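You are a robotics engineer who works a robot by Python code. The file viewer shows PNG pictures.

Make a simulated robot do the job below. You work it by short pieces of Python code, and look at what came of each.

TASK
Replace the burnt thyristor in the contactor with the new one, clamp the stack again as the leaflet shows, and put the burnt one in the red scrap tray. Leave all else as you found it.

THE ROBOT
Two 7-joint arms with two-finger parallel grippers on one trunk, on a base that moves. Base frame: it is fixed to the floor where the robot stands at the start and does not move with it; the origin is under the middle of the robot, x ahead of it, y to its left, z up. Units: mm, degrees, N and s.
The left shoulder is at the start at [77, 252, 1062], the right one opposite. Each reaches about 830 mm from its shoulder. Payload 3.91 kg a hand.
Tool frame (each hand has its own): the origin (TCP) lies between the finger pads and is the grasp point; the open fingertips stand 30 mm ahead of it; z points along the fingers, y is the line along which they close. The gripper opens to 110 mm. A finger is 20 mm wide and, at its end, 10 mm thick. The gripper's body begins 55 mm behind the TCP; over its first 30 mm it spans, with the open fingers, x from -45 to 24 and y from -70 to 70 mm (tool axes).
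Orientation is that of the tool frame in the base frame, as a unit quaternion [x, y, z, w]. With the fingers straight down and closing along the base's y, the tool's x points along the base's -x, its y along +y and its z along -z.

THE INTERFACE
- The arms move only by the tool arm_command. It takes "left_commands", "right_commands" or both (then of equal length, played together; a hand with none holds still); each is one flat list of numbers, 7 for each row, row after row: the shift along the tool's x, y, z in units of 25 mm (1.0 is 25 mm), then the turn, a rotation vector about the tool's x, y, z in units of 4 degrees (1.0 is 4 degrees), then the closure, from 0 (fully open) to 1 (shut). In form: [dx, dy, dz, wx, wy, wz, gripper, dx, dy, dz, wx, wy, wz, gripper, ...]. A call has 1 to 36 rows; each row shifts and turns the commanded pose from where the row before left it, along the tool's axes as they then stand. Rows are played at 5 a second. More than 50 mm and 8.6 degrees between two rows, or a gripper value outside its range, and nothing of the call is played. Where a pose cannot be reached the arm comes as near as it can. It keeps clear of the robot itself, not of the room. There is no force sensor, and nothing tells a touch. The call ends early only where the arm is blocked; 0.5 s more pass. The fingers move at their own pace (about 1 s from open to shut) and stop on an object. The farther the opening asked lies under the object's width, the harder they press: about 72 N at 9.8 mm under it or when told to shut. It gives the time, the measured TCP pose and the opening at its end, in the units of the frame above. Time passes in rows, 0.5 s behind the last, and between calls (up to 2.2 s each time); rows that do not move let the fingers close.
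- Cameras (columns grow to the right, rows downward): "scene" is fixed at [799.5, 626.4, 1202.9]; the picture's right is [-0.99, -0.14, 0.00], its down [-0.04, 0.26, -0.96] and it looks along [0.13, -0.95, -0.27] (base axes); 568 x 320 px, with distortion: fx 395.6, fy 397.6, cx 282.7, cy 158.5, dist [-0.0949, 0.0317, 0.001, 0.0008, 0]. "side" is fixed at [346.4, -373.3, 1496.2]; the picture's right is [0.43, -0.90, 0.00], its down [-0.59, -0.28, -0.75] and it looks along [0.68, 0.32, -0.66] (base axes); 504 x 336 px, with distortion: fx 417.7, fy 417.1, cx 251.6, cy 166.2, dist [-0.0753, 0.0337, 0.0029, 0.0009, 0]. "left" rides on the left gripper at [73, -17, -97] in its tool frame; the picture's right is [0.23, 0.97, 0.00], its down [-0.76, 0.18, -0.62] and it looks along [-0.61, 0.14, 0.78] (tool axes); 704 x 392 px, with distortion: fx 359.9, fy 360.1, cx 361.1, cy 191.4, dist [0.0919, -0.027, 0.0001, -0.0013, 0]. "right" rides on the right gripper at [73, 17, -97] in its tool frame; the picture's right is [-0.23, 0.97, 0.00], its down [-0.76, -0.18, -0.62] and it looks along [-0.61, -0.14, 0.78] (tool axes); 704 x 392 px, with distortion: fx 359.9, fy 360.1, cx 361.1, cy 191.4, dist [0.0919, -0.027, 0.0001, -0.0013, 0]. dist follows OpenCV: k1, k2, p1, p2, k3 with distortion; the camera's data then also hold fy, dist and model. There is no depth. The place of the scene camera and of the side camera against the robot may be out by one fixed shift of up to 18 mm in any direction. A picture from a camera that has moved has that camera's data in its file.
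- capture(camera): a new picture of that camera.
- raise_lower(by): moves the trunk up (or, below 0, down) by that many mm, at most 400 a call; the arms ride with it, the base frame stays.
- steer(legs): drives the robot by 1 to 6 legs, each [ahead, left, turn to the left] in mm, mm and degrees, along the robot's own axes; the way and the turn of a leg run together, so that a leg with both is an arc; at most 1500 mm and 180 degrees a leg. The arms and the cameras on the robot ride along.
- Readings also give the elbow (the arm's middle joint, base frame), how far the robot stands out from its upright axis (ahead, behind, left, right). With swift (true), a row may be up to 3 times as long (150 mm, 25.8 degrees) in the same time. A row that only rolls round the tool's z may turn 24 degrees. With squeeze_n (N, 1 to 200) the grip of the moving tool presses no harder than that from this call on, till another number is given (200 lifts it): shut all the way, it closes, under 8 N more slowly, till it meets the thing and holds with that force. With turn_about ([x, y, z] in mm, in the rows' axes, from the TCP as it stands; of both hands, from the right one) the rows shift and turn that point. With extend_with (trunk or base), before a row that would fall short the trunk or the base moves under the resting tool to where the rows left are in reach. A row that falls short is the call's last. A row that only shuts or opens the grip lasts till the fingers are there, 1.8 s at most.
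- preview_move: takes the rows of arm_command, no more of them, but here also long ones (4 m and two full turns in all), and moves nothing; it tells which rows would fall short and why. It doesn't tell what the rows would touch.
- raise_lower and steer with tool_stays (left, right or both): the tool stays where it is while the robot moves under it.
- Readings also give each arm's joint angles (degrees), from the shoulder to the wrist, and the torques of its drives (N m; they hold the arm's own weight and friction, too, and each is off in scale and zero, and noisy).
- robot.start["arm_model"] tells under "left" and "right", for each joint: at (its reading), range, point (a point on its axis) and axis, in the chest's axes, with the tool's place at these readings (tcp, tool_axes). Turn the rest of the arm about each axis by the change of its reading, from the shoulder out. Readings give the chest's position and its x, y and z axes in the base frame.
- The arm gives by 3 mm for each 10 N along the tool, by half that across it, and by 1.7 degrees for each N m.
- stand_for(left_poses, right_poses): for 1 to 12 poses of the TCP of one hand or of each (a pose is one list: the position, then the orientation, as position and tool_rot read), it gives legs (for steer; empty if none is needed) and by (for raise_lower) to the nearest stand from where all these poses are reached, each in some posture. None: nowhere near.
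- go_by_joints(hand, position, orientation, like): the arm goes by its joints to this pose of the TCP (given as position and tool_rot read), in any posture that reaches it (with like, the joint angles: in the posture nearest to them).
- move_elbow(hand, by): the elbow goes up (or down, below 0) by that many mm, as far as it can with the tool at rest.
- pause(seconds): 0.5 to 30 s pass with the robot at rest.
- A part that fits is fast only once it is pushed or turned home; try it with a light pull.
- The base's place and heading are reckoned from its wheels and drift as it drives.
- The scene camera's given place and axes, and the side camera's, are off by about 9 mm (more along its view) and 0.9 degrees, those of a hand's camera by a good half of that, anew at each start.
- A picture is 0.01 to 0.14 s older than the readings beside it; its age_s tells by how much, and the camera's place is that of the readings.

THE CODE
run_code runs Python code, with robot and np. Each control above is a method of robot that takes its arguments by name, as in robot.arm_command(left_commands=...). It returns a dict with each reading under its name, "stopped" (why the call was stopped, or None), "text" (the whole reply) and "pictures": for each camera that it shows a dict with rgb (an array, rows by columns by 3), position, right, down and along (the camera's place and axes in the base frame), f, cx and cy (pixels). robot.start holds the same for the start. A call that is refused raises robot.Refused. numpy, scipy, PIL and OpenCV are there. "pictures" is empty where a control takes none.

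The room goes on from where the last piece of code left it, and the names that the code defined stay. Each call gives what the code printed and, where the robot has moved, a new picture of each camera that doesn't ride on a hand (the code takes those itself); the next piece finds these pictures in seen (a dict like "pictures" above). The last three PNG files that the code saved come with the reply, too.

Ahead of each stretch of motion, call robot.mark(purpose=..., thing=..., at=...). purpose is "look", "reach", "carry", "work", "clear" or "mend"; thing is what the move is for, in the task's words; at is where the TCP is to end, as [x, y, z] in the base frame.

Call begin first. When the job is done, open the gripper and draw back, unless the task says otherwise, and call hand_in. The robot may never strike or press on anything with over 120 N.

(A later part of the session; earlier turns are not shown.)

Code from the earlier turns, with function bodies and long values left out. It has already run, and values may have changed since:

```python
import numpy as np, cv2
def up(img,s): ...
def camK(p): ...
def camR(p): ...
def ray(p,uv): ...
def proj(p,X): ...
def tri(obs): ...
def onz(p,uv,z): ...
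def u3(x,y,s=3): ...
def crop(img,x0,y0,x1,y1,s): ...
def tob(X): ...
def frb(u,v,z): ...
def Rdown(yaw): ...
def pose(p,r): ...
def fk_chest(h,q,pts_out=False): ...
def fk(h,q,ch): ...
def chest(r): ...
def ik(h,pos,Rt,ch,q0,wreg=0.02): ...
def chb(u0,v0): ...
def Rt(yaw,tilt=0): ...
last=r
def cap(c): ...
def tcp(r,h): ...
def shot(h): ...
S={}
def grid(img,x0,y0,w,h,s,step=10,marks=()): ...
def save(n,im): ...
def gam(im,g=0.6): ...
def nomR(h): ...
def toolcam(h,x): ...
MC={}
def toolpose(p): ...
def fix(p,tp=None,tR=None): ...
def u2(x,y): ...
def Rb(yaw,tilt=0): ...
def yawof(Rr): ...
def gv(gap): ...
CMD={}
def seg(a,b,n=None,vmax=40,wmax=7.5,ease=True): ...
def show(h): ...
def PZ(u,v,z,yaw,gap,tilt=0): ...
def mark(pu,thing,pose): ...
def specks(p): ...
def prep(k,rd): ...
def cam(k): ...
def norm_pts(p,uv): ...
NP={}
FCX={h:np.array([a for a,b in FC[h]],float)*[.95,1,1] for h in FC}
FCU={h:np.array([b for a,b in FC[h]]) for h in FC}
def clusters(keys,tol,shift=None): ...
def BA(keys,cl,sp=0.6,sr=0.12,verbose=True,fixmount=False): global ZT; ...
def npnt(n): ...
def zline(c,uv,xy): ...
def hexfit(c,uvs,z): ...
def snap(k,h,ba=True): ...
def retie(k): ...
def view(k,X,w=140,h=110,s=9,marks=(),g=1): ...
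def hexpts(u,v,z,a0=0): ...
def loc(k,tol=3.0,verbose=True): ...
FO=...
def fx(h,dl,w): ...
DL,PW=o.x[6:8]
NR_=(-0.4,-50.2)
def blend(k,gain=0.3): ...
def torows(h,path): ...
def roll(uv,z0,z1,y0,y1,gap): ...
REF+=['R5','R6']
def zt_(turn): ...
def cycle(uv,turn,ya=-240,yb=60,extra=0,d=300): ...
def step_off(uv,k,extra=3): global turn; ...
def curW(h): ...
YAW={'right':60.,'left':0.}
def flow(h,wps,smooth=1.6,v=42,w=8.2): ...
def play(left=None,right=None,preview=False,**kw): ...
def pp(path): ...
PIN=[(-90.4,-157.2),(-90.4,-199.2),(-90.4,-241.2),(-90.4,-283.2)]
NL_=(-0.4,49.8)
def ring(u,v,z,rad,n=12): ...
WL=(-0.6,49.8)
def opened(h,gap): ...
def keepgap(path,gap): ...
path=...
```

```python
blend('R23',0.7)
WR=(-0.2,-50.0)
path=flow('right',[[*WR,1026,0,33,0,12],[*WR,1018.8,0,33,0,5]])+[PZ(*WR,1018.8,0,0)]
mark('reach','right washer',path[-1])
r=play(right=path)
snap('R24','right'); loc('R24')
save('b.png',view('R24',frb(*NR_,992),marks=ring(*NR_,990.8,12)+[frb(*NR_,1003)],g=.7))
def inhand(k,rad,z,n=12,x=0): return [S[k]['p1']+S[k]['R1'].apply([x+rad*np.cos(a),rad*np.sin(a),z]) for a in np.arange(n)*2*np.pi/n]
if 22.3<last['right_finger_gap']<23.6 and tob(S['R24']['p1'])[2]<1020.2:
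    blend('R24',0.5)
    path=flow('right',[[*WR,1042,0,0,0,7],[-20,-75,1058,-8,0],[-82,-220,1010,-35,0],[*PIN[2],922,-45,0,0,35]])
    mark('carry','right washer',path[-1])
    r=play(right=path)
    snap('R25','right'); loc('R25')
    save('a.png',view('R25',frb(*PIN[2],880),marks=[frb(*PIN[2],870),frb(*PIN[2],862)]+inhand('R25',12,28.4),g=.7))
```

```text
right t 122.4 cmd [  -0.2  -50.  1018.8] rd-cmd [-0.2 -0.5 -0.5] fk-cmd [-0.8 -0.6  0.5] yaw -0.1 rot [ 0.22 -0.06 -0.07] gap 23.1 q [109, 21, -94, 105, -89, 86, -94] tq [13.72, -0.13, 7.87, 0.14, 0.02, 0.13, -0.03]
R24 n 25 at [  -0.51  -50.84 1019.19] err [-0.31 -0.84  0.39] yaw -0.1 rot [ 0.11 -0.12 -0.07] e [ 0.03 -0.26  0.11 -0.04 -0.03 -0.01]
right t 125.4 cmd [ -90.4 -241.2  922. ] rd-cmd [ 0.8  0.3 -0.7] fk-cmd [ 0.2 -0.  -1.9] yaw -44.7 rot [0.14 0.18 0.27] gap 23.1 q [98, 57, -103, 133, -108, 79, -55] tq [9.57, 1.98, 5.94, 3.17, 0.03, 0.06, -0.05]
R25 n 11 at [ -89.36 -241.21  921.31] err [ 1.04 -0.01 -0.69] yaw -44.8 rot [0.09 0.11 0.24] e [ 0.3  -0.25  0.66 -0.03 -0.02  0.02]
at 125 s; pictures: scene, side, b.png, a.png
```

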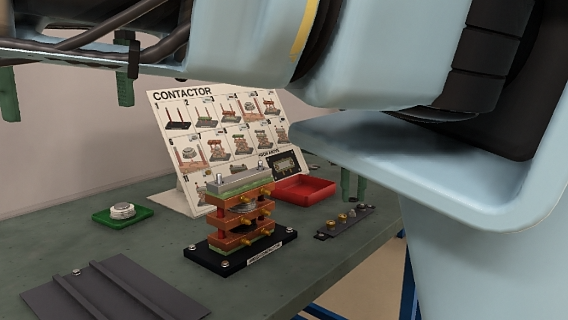

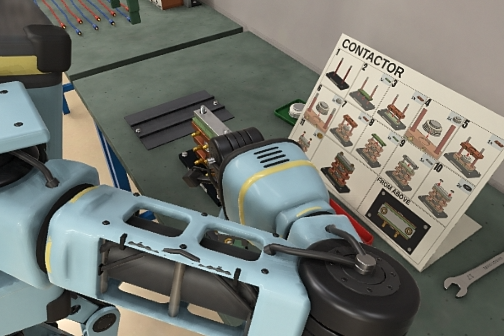

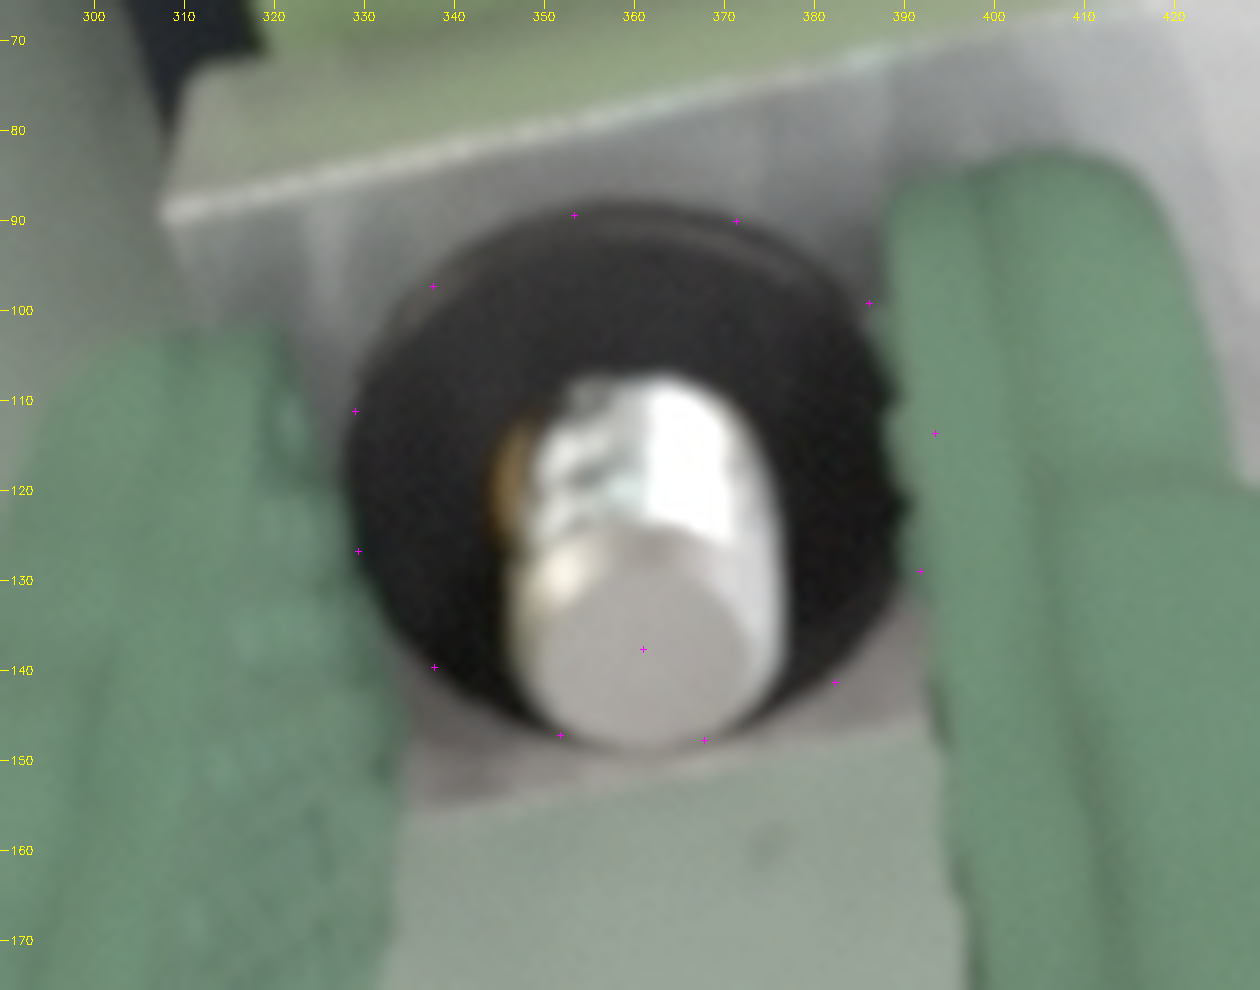

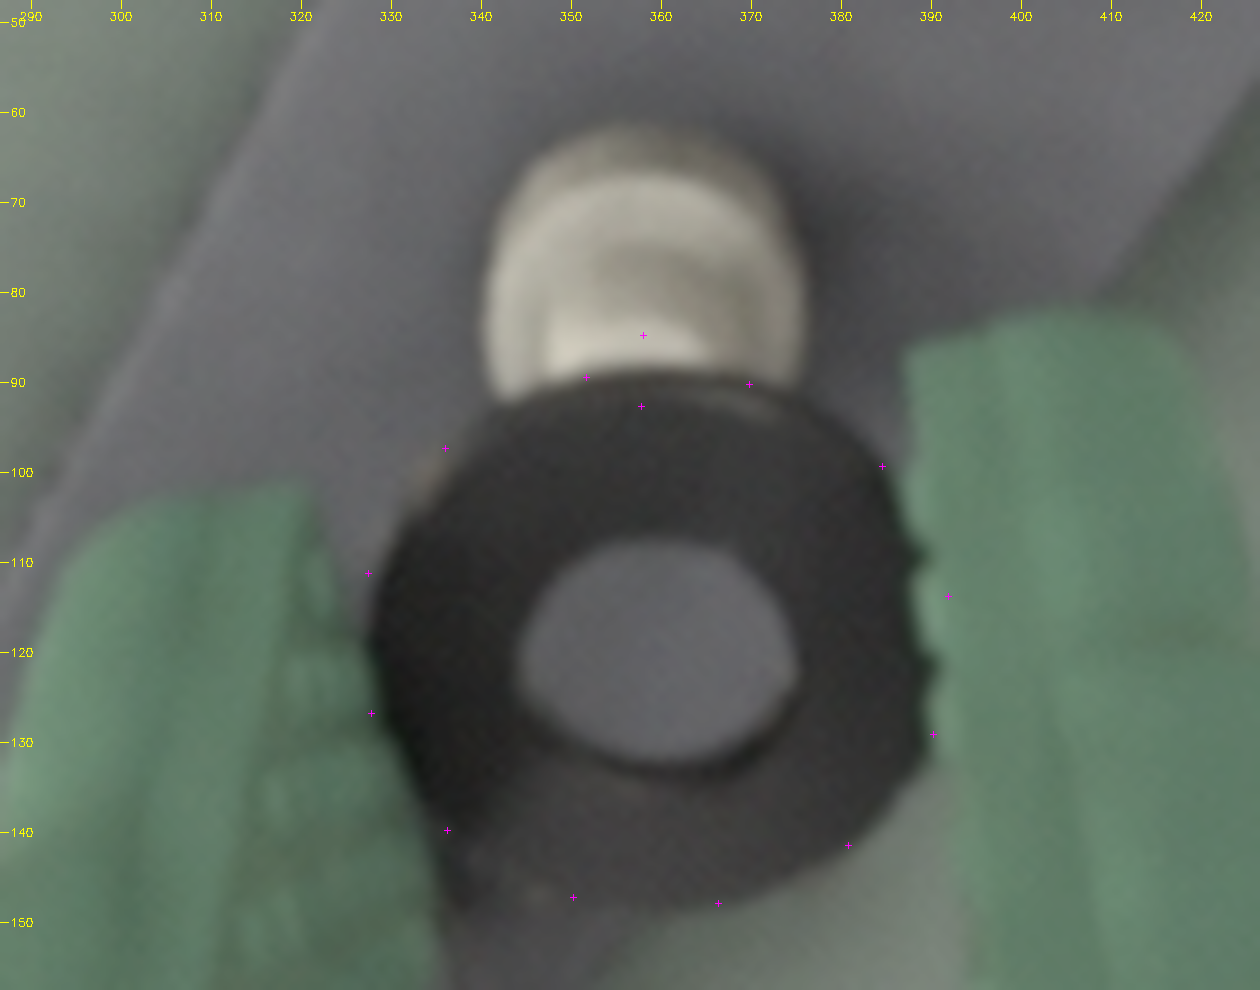

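```python
blend('R25',0.7)
p3=(-90.7,-241.0)
path=flow('right',[[*p3,904,-45,0,0,12],[*p3,893.2,-45,0,0,5]])
mark('carry','right washer',path[-1])
r=play(right=path)
snap('R26','right'); loc('R26')
save('a.png',view('R26',frb(*PIN[2],868),marks=[frb(*PIN[2],870)],g=.7))
save('b.png',np.hstack([grid(gam(S['L0']['rgb'],.6),285,70,150,75,6),grid(gam(S['L1']['rgb'],.6),215,100,150,75,6)]))
save('c.png',up(S['R16_3']['rgb'],2))
```

```text
right t 126.9 cmd [ -90.7 -241.   893.2] rd-cmd [ 0.5 -0.9 -0. ] fk-cmd [0.8 0.6 0.2] yaw -45.3 rot [ 0.07  0.09 -0.3 ] gap 23.1 q [96, 56, -106, 132, -112, 76, -54] tq [9.36, 1.3, 6.01, 3.46, 0.01, 0.08, 0.0]
R26 n 7 at [ -90.34 -240.86  893.66] err [0.36 0.14 0.46] yaw -45.2 rot [ 0.09  0.09 -0.22] e [-0.18  0.1   0.23 -0.    0.04  0.05]
at 127 s; pictures: scene, side, a.png, b.png, c.png
```

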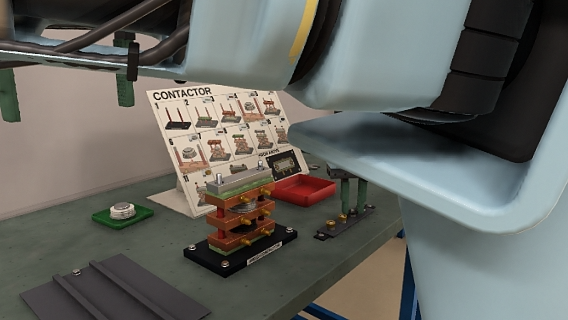

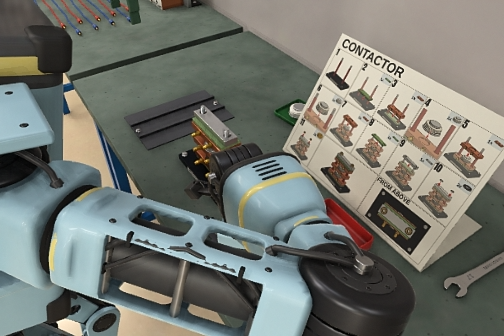

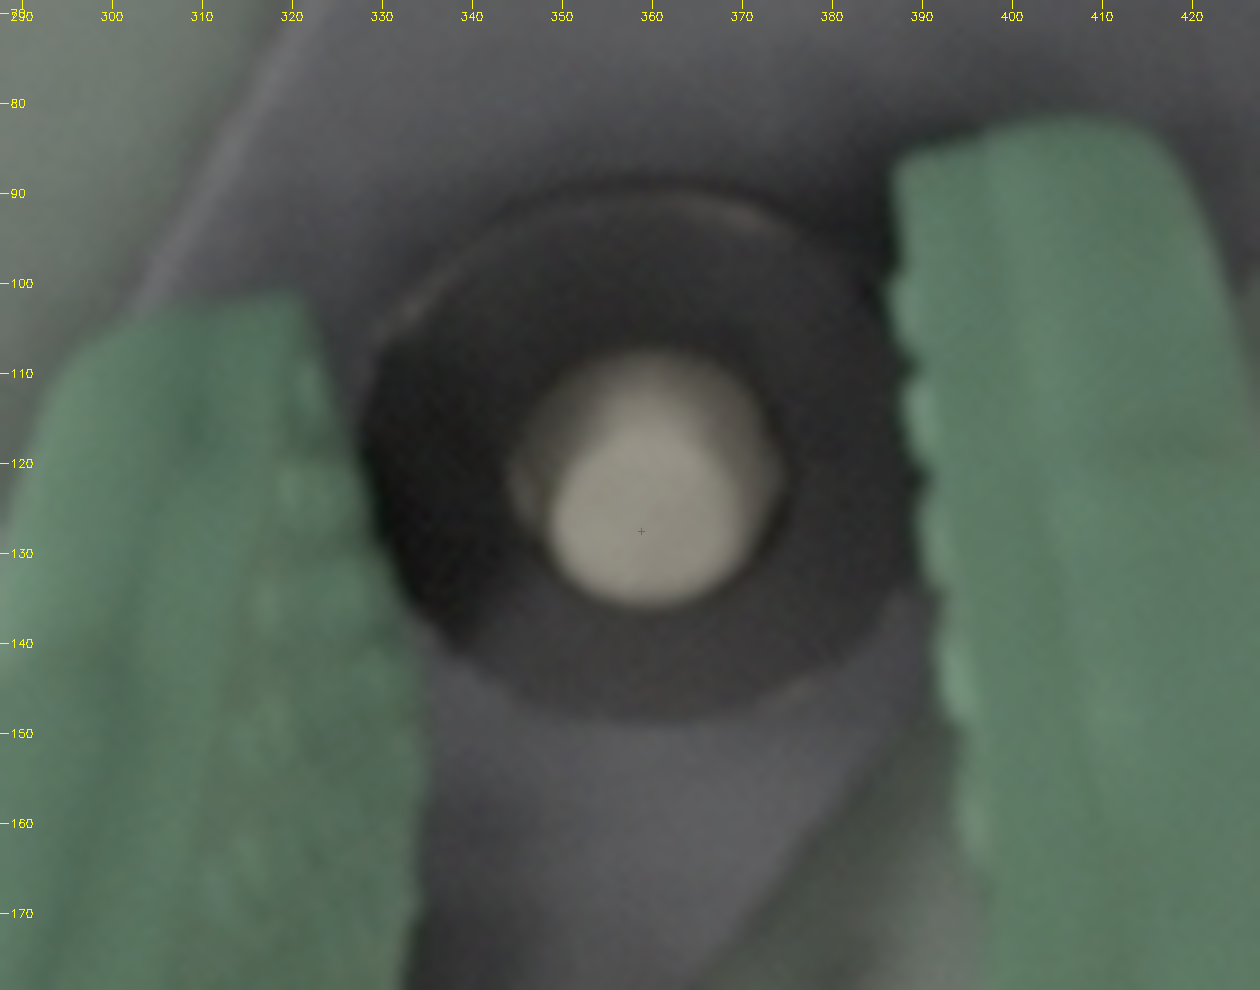

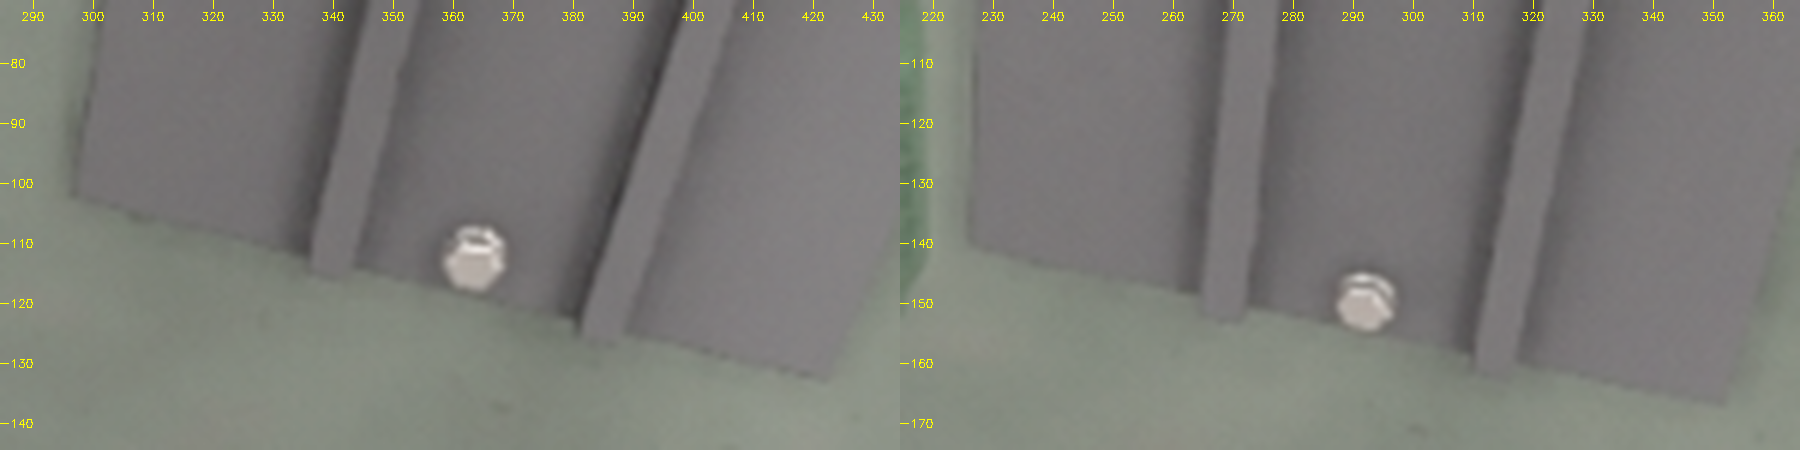

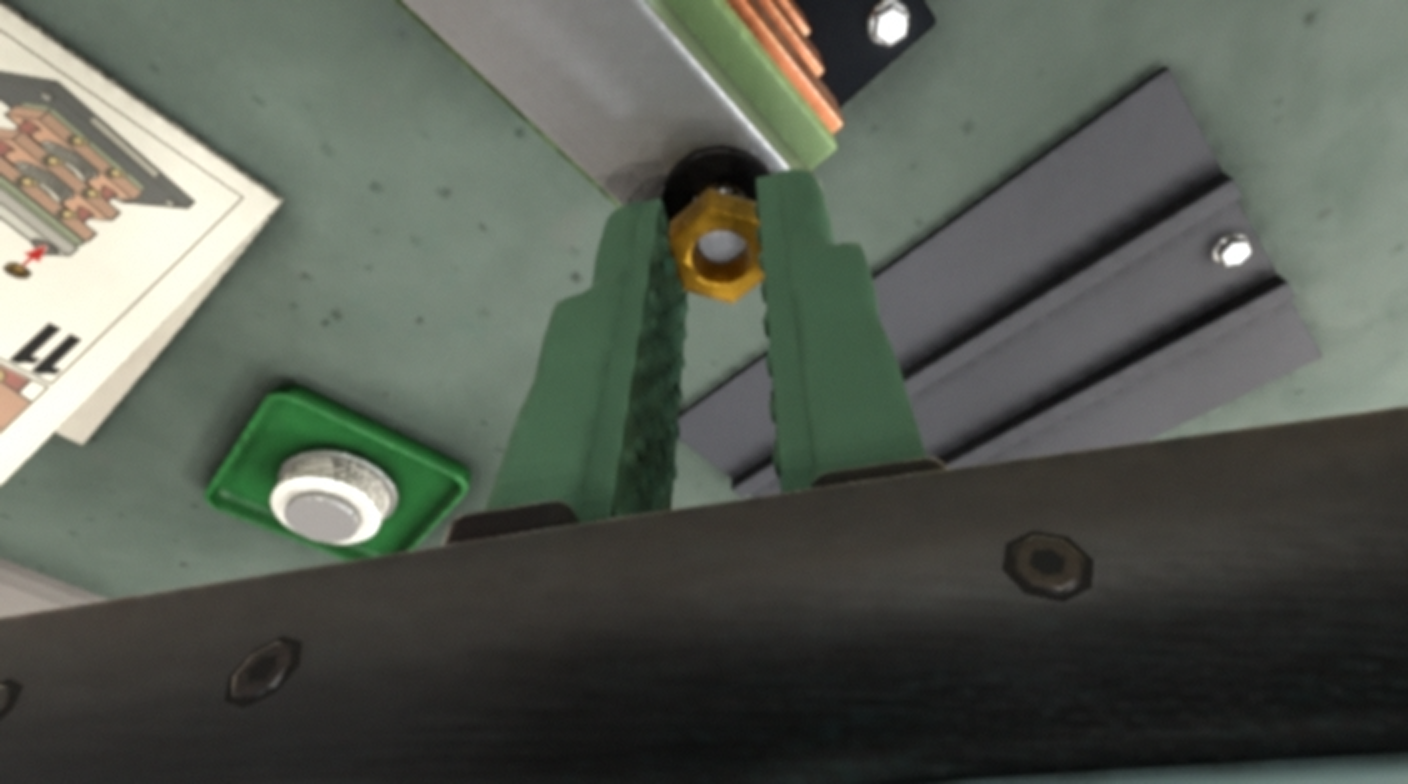

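```python
for k,obs in {'rib1 far':[('L0',(339.5,116)),('L1',(268.3,153.2))],'rib2 far':[('L0',(384.5,127.2)),('L1',(313.3,162.2))],'pl far R':[('L0',(296.5,102.3)),('L1',(225.8,140))],'pl far L':[('L0',(422.5,133)),('L1',(352,167))],'bolt':[('L0',(363.3,114.3)),('L1',(291.8,151.3))]}.items():
    X,e=tri([(cam(a),b) for a,b in obs]);print(k,tob(X).round(1),np.round(e,1))
c=cam('R16_3')
print([tob(onz(c,u2(*uv),z)).round(1) for uv,z in[((1166,69),853),((1321,355),853),((1234,187),860),((1288,290),860),((1234,252),859)]])
X,e=tri([(cam('L0'),u2(433,384)),(cam('R0'),u2(1067,402)),(c,u2(324,516))]);print('new top',tob(X).round(1),np.round(e,1))
blend('R26',0.3)
mark('clear','right washer',PZ(-95,-265,985,-45,33))
r=play(right=opened('right',33),quiet=True)
pr=keepgap(flow('right',[[*p3,915,-45,33,0,15],[-95,-265,985,-45,60,0,25]]),33)
pl=flow('left',[[-10,60,1100,70,55],[0,0,1060,90,46,0,25]])
play(left=pl,right=pr,preview=True)
mark('reach','clamp bar',pl[-1])
r=play(left=pl,right=pr)
snap('L2','left'); loc('L2')
save('a.png',up(S['L2']['rgb'],2))
```

```text
rib1 far [143.7 220.3 862.4] [0.1 0.1]
rib2 far [144.9 280.4 860.3] [0.5 0.5]
pl far R [143.7 164.5 853.1] [0.5 0.5]
pl far L [144.6 334.4 852.3] [0.1 0.1]
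bolt [135.7 249.5 858.2] [0. 0.]
[array([-104.2,  165.3,  853. ]), array([-104.9,  333.6,  853. ]), array([-104.3,  220. ,  860. ]), array([-104. ,  280.7,  860. ]), array([-95., 249., 859.])]
new top [293.8  78.7 878. ] [0.3 0.9 1. ]
14 rows: every row is in reach
left t 130.8 cmd [   0.    0. 1060.] rd-cmd [0.  0.6 0.3] fk-cmd [ 0.6  0.1 -1.2] yaw 89.7 rot [-0.01  0.26 -0.31] gap 46.7 q [115, 16, -94, 100, -82, 87, -8] tq [18.71, -0.04, 8.92, -1.03, -0.06, -0.33, 0.02]
right t 130.8 cmd [ -95. -265.  985.] rd-cmd [-1.8 -0.5 -0.2] fk-cmd [-1.3 -1.8 -0.5] yaw -45.3 rot [ 0.13 -0.39 -0.3 ] gap 59.6 q [108, 64, -100, 139, -97, 83, -58] tq [9.16, 0.68, 5.98, 1.48, 0.05, 0.09, 0.01]
L2 n 22 at [   0.4     0.94 1059.39] err [ 0.4   0.94 -0.61] yaw 89.7 rot [-0.02  0.18 -0.33] e [ 0.23  0.15  0.05 -0.   -0.03  0.01]
at 131 s; pictures: scene, side, a.png
```

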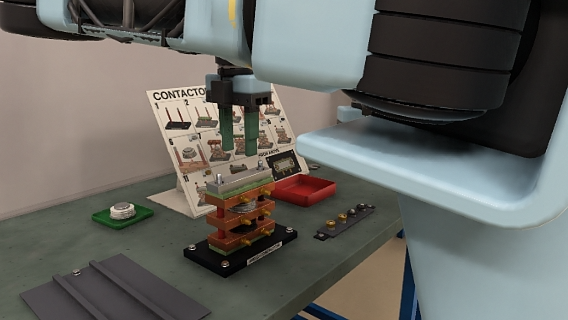

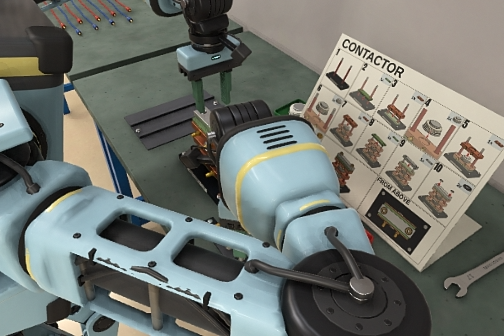

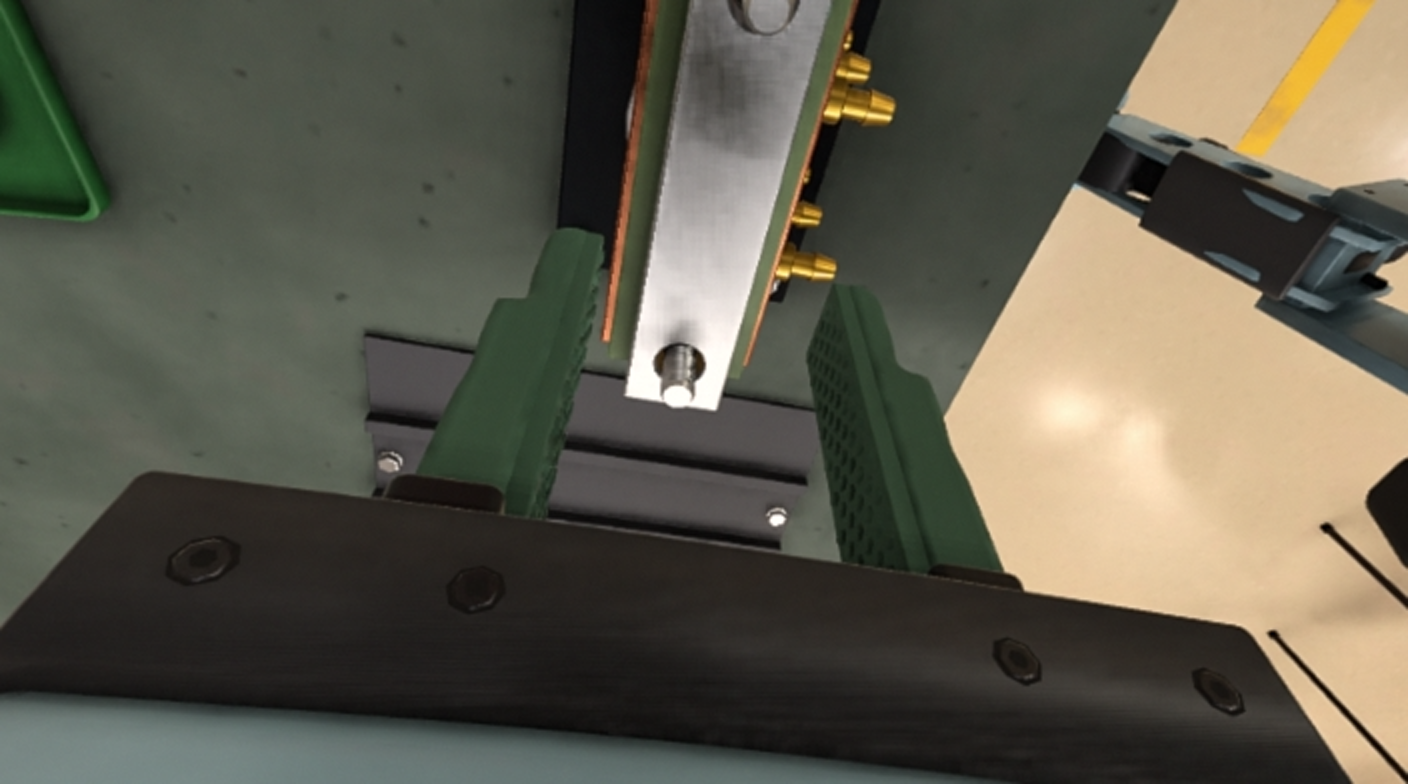

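```python
c=cam('L2')
m=proj(c,[frb(*NL_,1003),frb(*NR_,1003),frb(15,65.6,988.1),frb(-15.2,65.6,988.1)])
tcl=toolcam('left',MC['left']);fm=proj(tcl,[[x*PW,y*(46.7+DL)/2,30] for y in(-1,1) for x in(1,-1)]);print(m.round(1),fm.round(1))
save('a.png',grid(gam(c['rgb'],.7),270,105,170,110,9,marks=list(m)+list(fm)))
save('b.png',grid(gam(c['rgb'],.7),300,0,160,75,9,marks=m))
```

```text
[[338.4 197.5]
 [384.1   4.5]
 [310.2 197.7]
 [357.7 205.5]] [[301.4 117.2]
 [295.9 157. ]
 [416.1 140.7]
 [402.6 176.9]]
at 131 s; pictures: a.png, b.png
```

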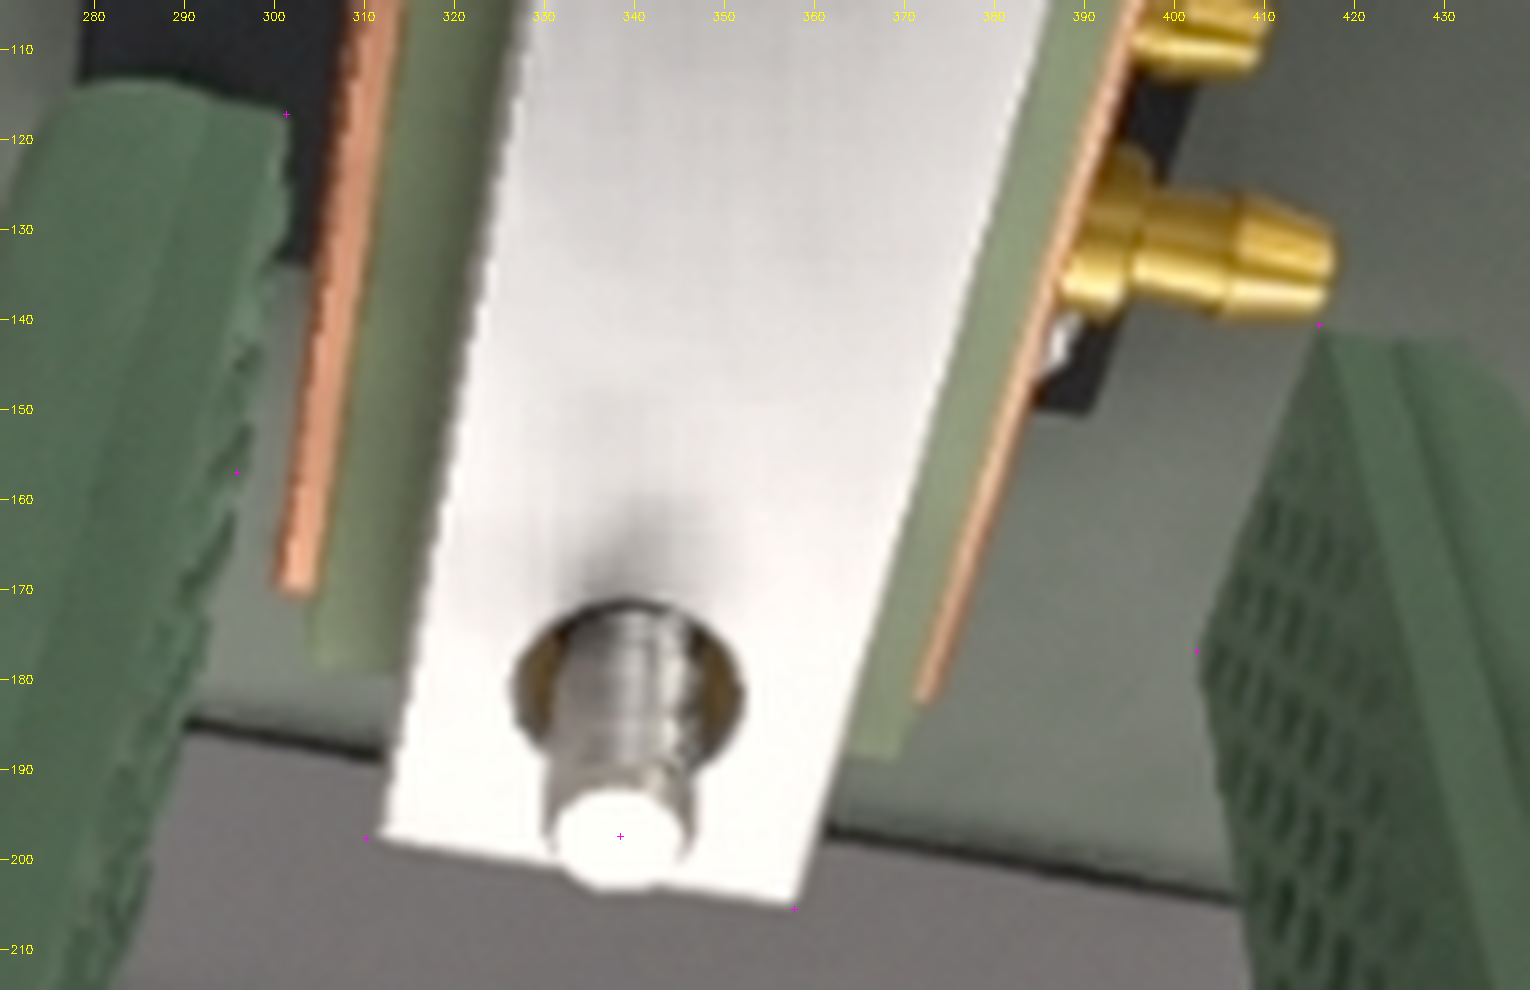

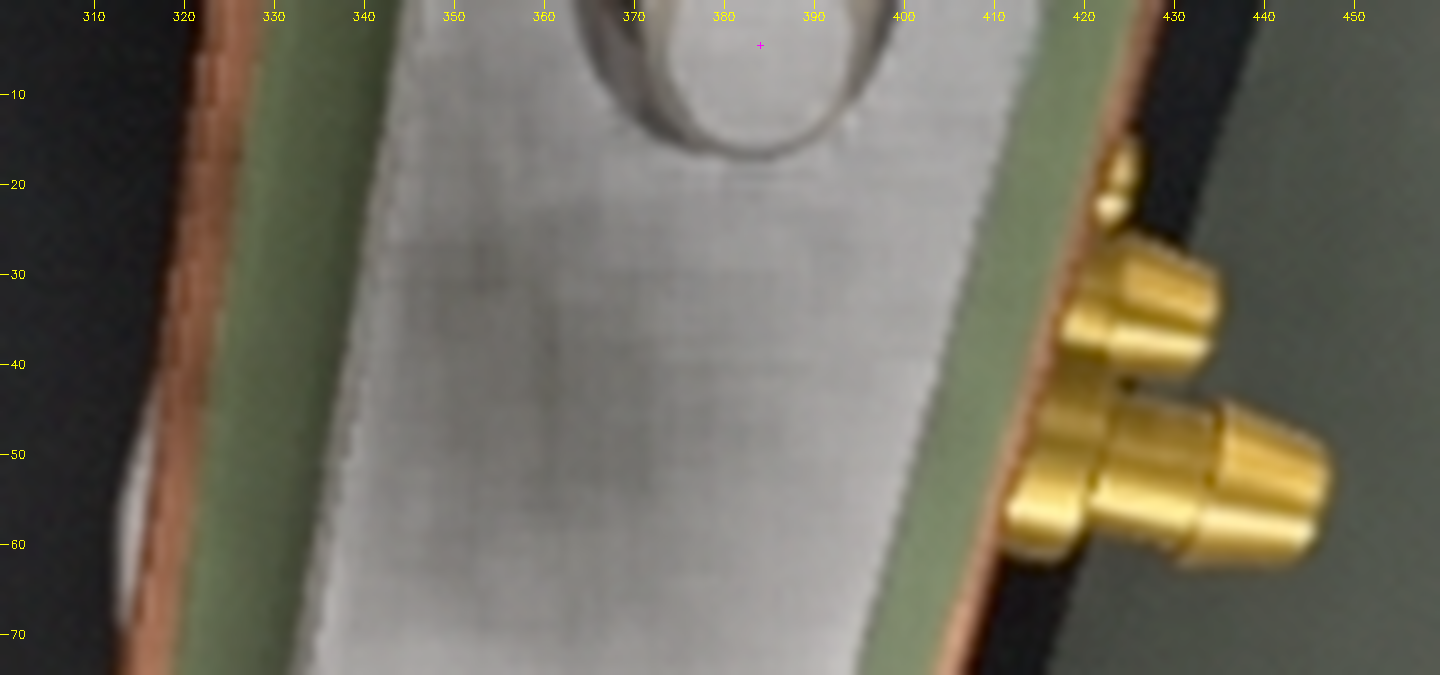

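```python
NP['studL']['L2']=(338.4,198);NP['barLB']['L2']=(311.6,197.6);NP['barLF']['L2']=(357.7,205.2)
NP['studL']['R19']=(364,106.8)
FO['left']+=[(46.7,-1,1,(301.3,117.0)),(46.7,1,1,(416.2,141)),(46.7,1,-1,(402.5,177))]
FCX['left']=fx('left',DL,PW);FCU['left']=np.array([o[3] for o in FO['left']])
REF+=['R16_3','R19','L2']
BA(REF,clusters(REF,2.5))
for n in('studL','studR','barLB','barLF','barRF','barRB'): print(n,npnt(n)[0].round(1))
c=cam('L2')
print('ins',[tob(onz(c,uv,976)).round(1) for uv in[(303.7,178.7),(369,189),(328.5,0),(424.5,0)]])
print('cooler',[tob(onz(c,uv,971)).round(1) for uv in[(300.3,171),(373.3,183),(429,0)]])
print('nipple tip',[tob(onz(c,uv,963)).round(1) for uv in[(417.5,135),(447,55)]])
print('bar hole',[tob(onz(c,uv,988.1)).round(1) for uv in[(326.3,181),(352.2,182),(339.5,171)]])
ms=[frb(u,v,861) for u in(144.5,-104.5) for v in(215,225,275,285)]+[frb(135.7,249.5,858.5),frb(-95,249.5,858.5)]
save('a.png',grid(gam(c['rgb'],.6),170,155,250,125,7,marks=proj(c,ms)))
c=cam('R16_3');save('b.png',grid(gam(c['rgb'],.6),560,60,110,110,9,marks=proj(c,ms)))
```

```text
n 104 speck med 0.04 named 0.25 fing 0.31 ZT 849.6+-0.5
[[  6.15   0.01  -5.99  -0.55  -0.32  -0.41]
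 [-11.72  -2.41   6.59   0.47  -0.28   0.52]] [0.26 0.27 0.24 0.09 0.09 0.06 0.15 0.14 0.17 0.06 0.06 0.05]
R3 [ 0.08  0.47 -0.19 -0.01 -0.06  0.06]
R5 [ 0.31  0.06 -0.53 -0.02 -0.02 -0.05]
R6 [ 0.27  0.37  0.32  0.03 -0.01 -0.  ]
R10 [-0.3   0.15  0.25  0.04  0.02 -0.02]
R13 [-0.18  0.09 -0.23  0.03  0.03  0.03]
R16_3 [-0.42 -0.25  0.14 -0.05  0.05 -0.04]
R19 [-0.11 -0.57  0.37  0.    0.05  0.03]
L2 [ 0.34  0.13  0.1   0.   -0.03 -0.  ]
studL [  -0.2   49.7 1003.4]
studR [  -0.4  -50.  1003.1]
barLB [ 14.4  65.7 988.2]
barLF [-15.2  65.7 988. ]
barRF [-15.4 -66.4 987.6]
barRB [ 14.8 -66.3 987.4]
ins [array([ 21. ,  61.1, 976. ]), array([-21.5,  60.3, 976. ]), array([ 22. , -41.6, 976. ]), array([-20.9, -51.1, 976. ])]
cooler [array([ 24. ,  59.2, 971. ]), array([-24.2,  58.5, 971. ]), array([-24. , -50.8, 971. ])]
nipple tip [array([-44. ,  22.1, 963. ]), array([-44. , -27.2, 963. ])]
bar hole [array([  7.4,  50.9, 988.1]), array([ -7.9,  48.3, 988.1]), array([  1. ,  42. , 988.1])]
at 131 s; pictures: a.png, b.png
```

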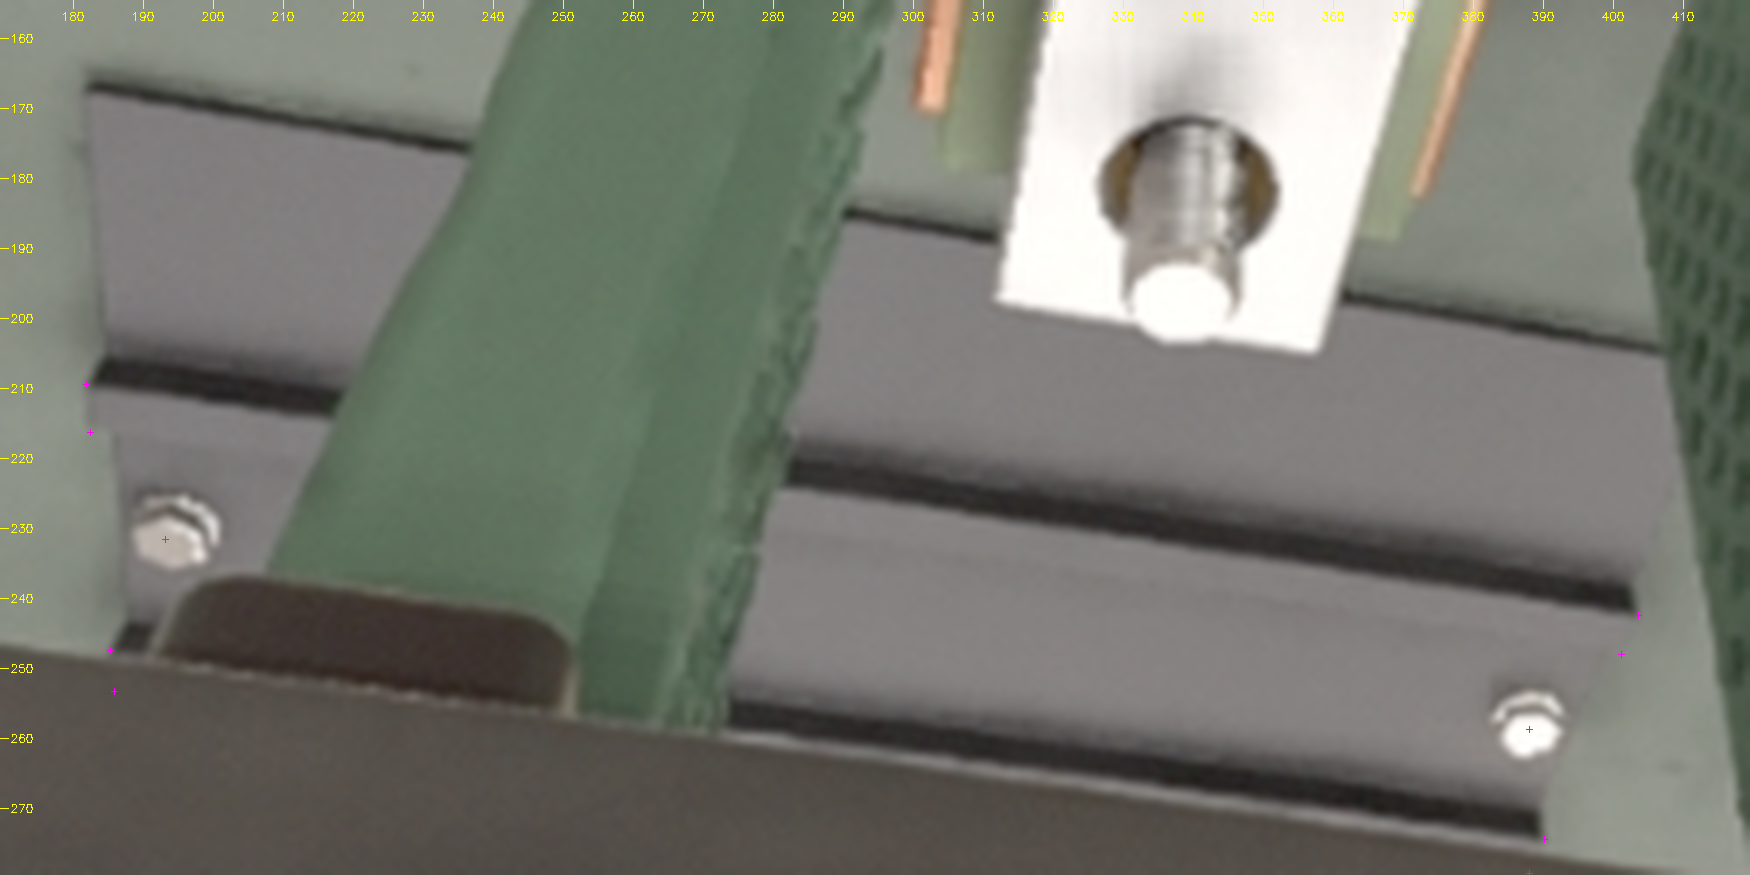

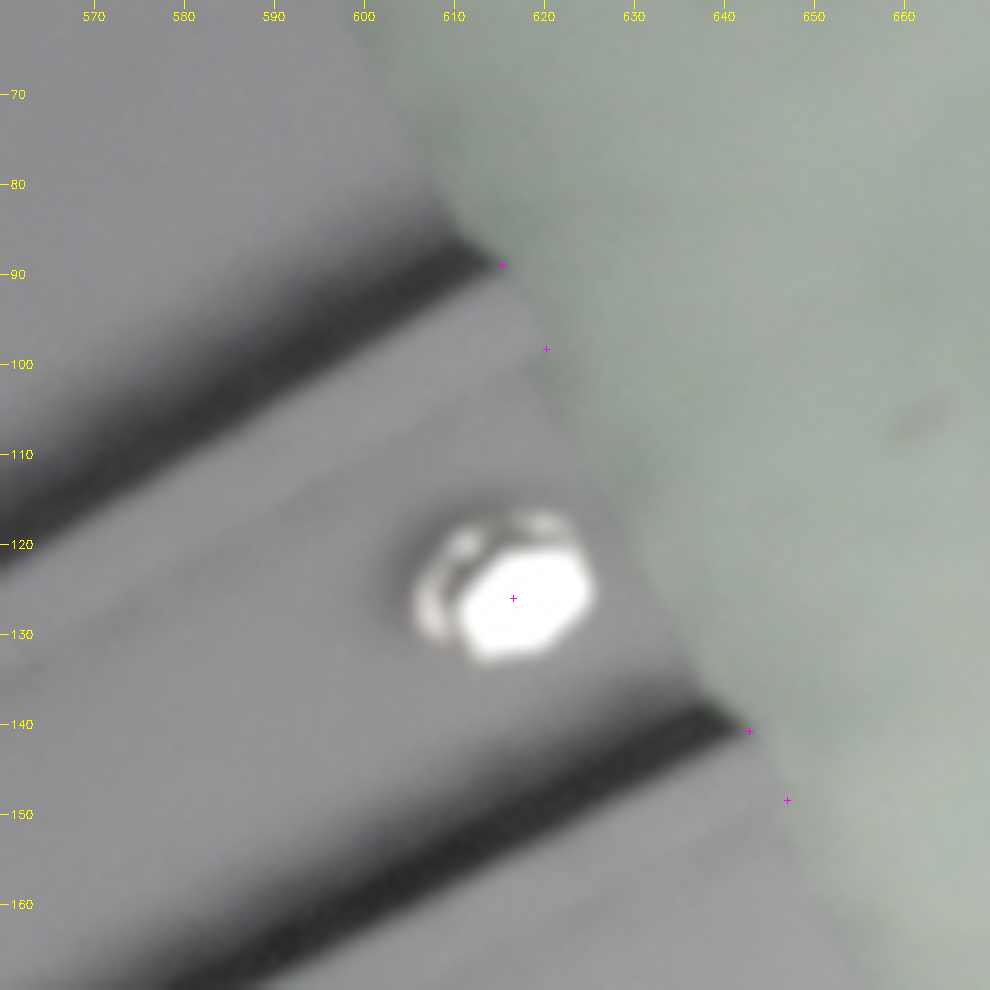

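```python
l1=cam('L1');l2=cam('L2')
for n,o in {'c3':[(l1,(51.5,56)),(l2,(300.3,171))],'ins':[(l1,(43,55.6)),(l2,(303.7,178.7))]}.items():
    X,e=tri(o);print(n,tob(X).round(1),np.round(e,1))
cc,e=tri([(l1,(51.5,56)),(l2,(300.3,171))])
for n,uv in {'c3bot':(63.3,49.8),'c2top':(80,41.7),'c2bot':(91,36.5),'c1top':(104,29.8),'c1bot':(113,25)}.items(): print(n,zline(l1,uv,cc))
print('bar bottom',zline(l1,(45.3,48),frb(*npnt('barLB')[0])))
c=cam('R6')
save('a.png',grid(gam(c['rgb'],.7),285,0,160,110,10))
c=cam('R23')
save('b.png',grid(gam(c['rgb'],.7),270,0,300,110,6))
```

```text
c3 [ 24.2  62.4 966.6] [0. 0.]
ins [ 21.2  62.1 974.7] [0.1 0.1]
c3bot (np.float64(951.5), np.float64(0.2))
c2top (np.float64(928.6), np.float64(0.1))
c2bot (np.float64(912.1), np.float64(0.0))
c1top (np.float64(890.2), np.float64(0.1))
c1bot (np.float64(873.4), np.float64(0.3))
bar bottom (np.float64(975.3), np.float64(0.1))
at 131 s; pictures: a.png, b.png
```

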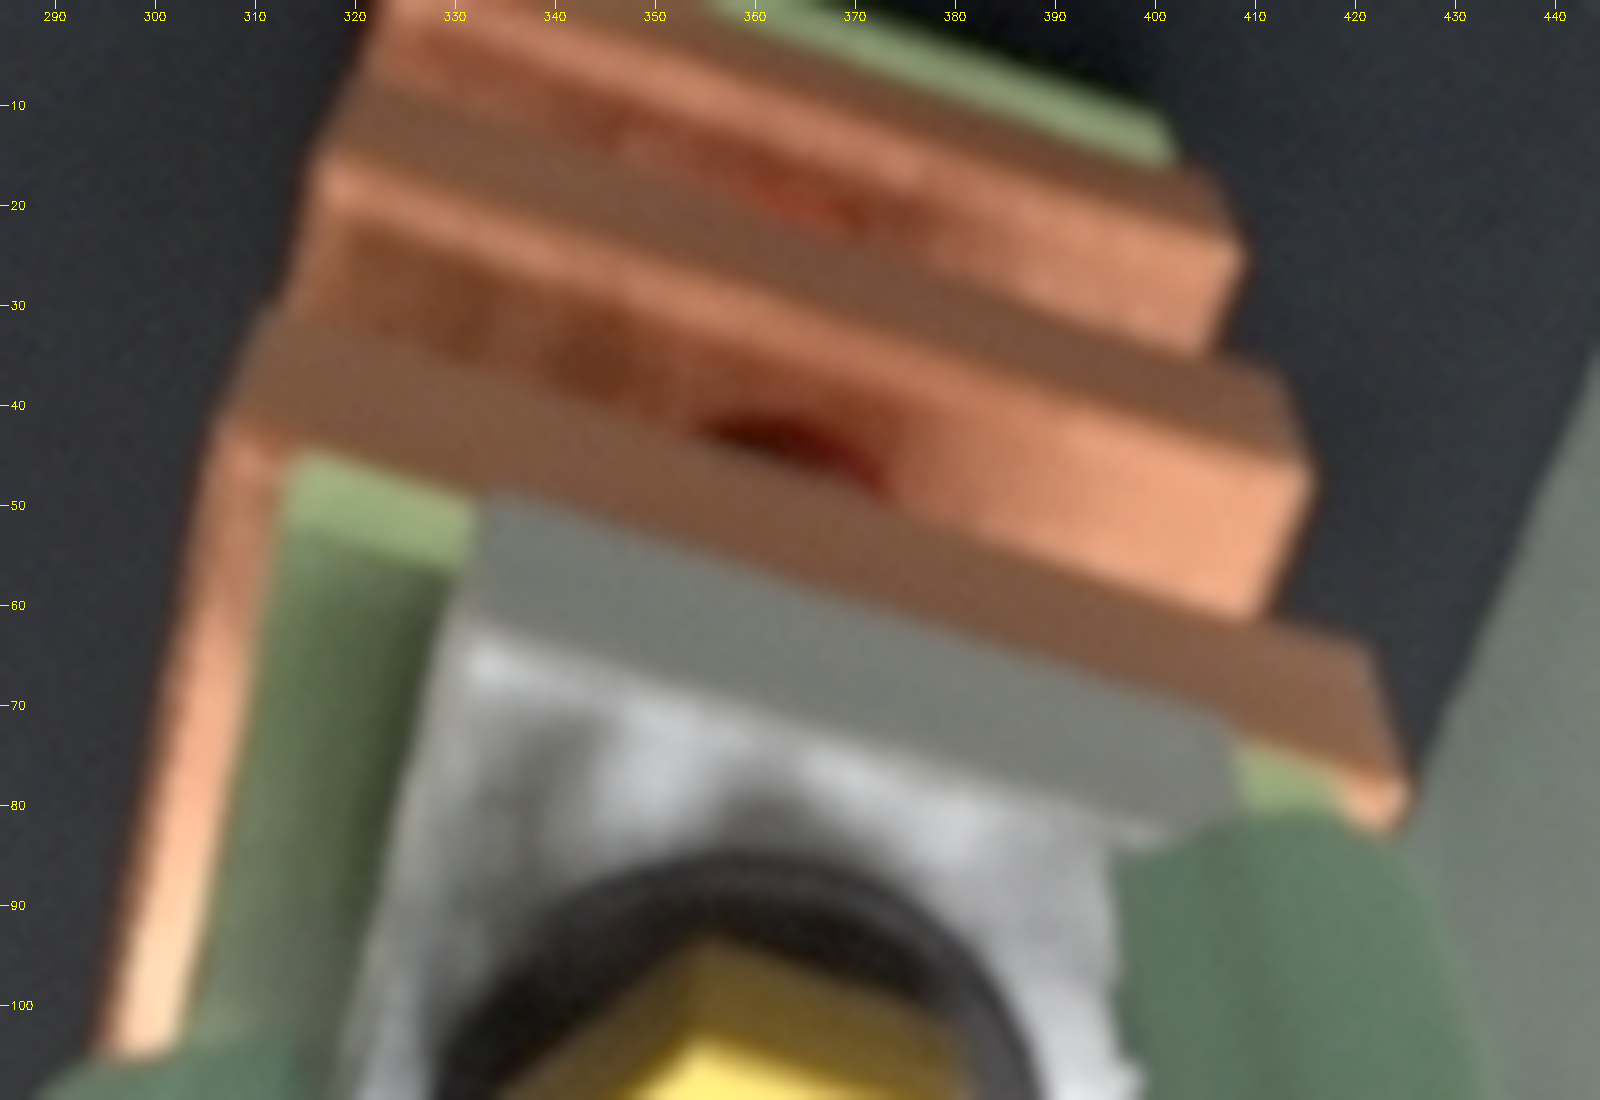

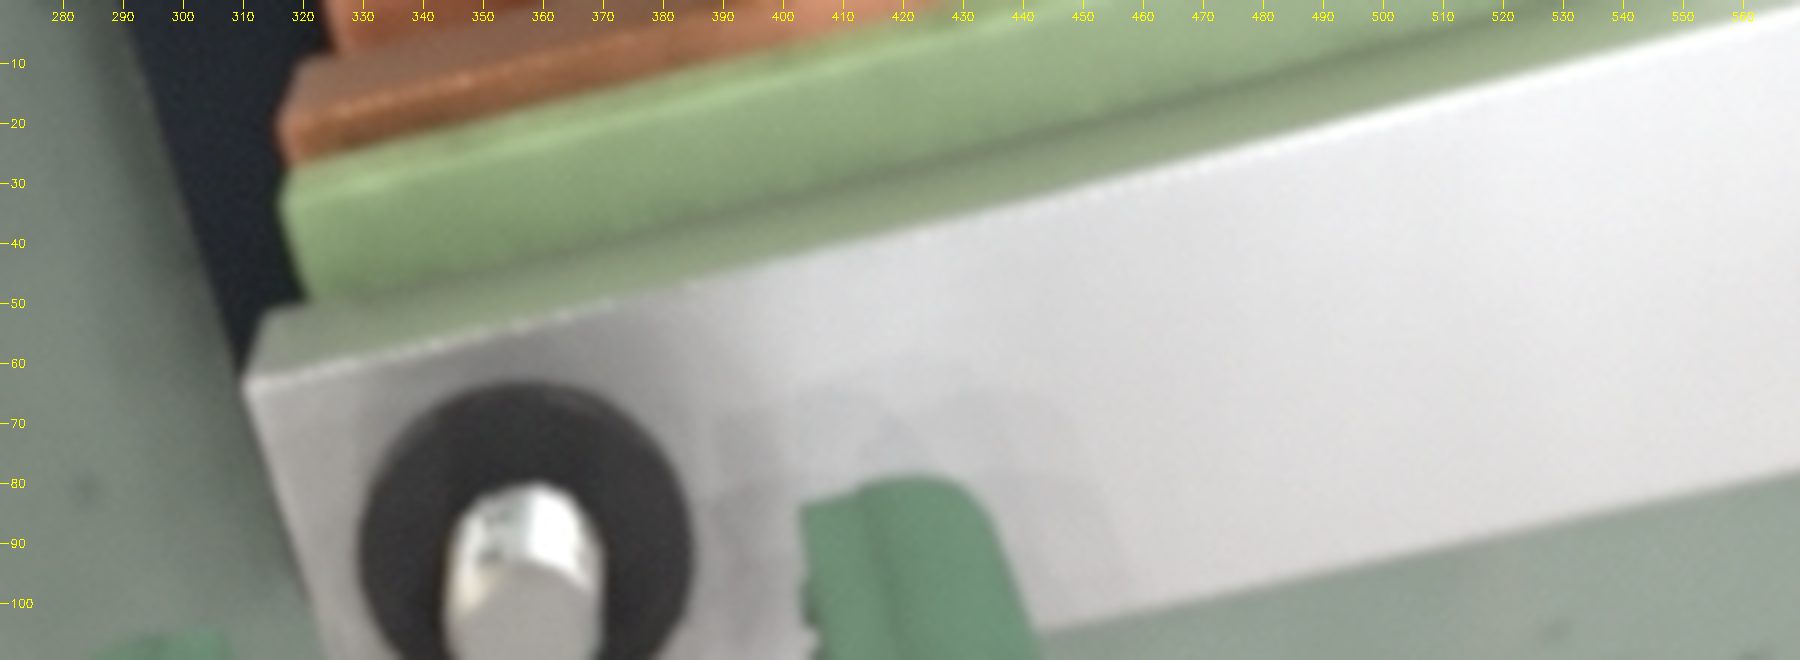

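```python
blend('L2',0.7)
SC=(-0.3,-0.2)
path=flow('left',[[*SC,1022,90,42,0,18],[*SC,1008.8,90,42,0,7]])+[PZ(*SC,1008.8,90,0)]
mark('reach','clamp bar',path[-1])
r=play(left=path,squeeze_n=200)
snap('L3','left'); loc('L3')
save('a.png',up(S['L3']['rgb'],2))
save('b.png',crop(cap('scene')['rgb'],195,140,290,215,11))
```

```text
left t 132.8 cmd [  -0.3   -0.2 1008.8] rd-cmd [0.2 1.1 0.1] fk-cmd [0.6 0.2 0.1] yaw 90.2 rot [ 0.06 -0.1   0.2 ] gap 29.3 q [110, 16, -97, 101, -88, 83, -7] tq [19.75, 0.24, 8.98, 0.2, -0.11, -0.2, 0.1]
L3 n 22 at [   0.25    0.91 1009.05] err [0.55 1.11 0.25] yaw 90.2 rot [ 0.07 -0.07  0.18] e [ 0.26  0.23 -0.55  0.02 -0.02 -0.04]
at 133 s; pictures: scene, side, a.png, b.png
```

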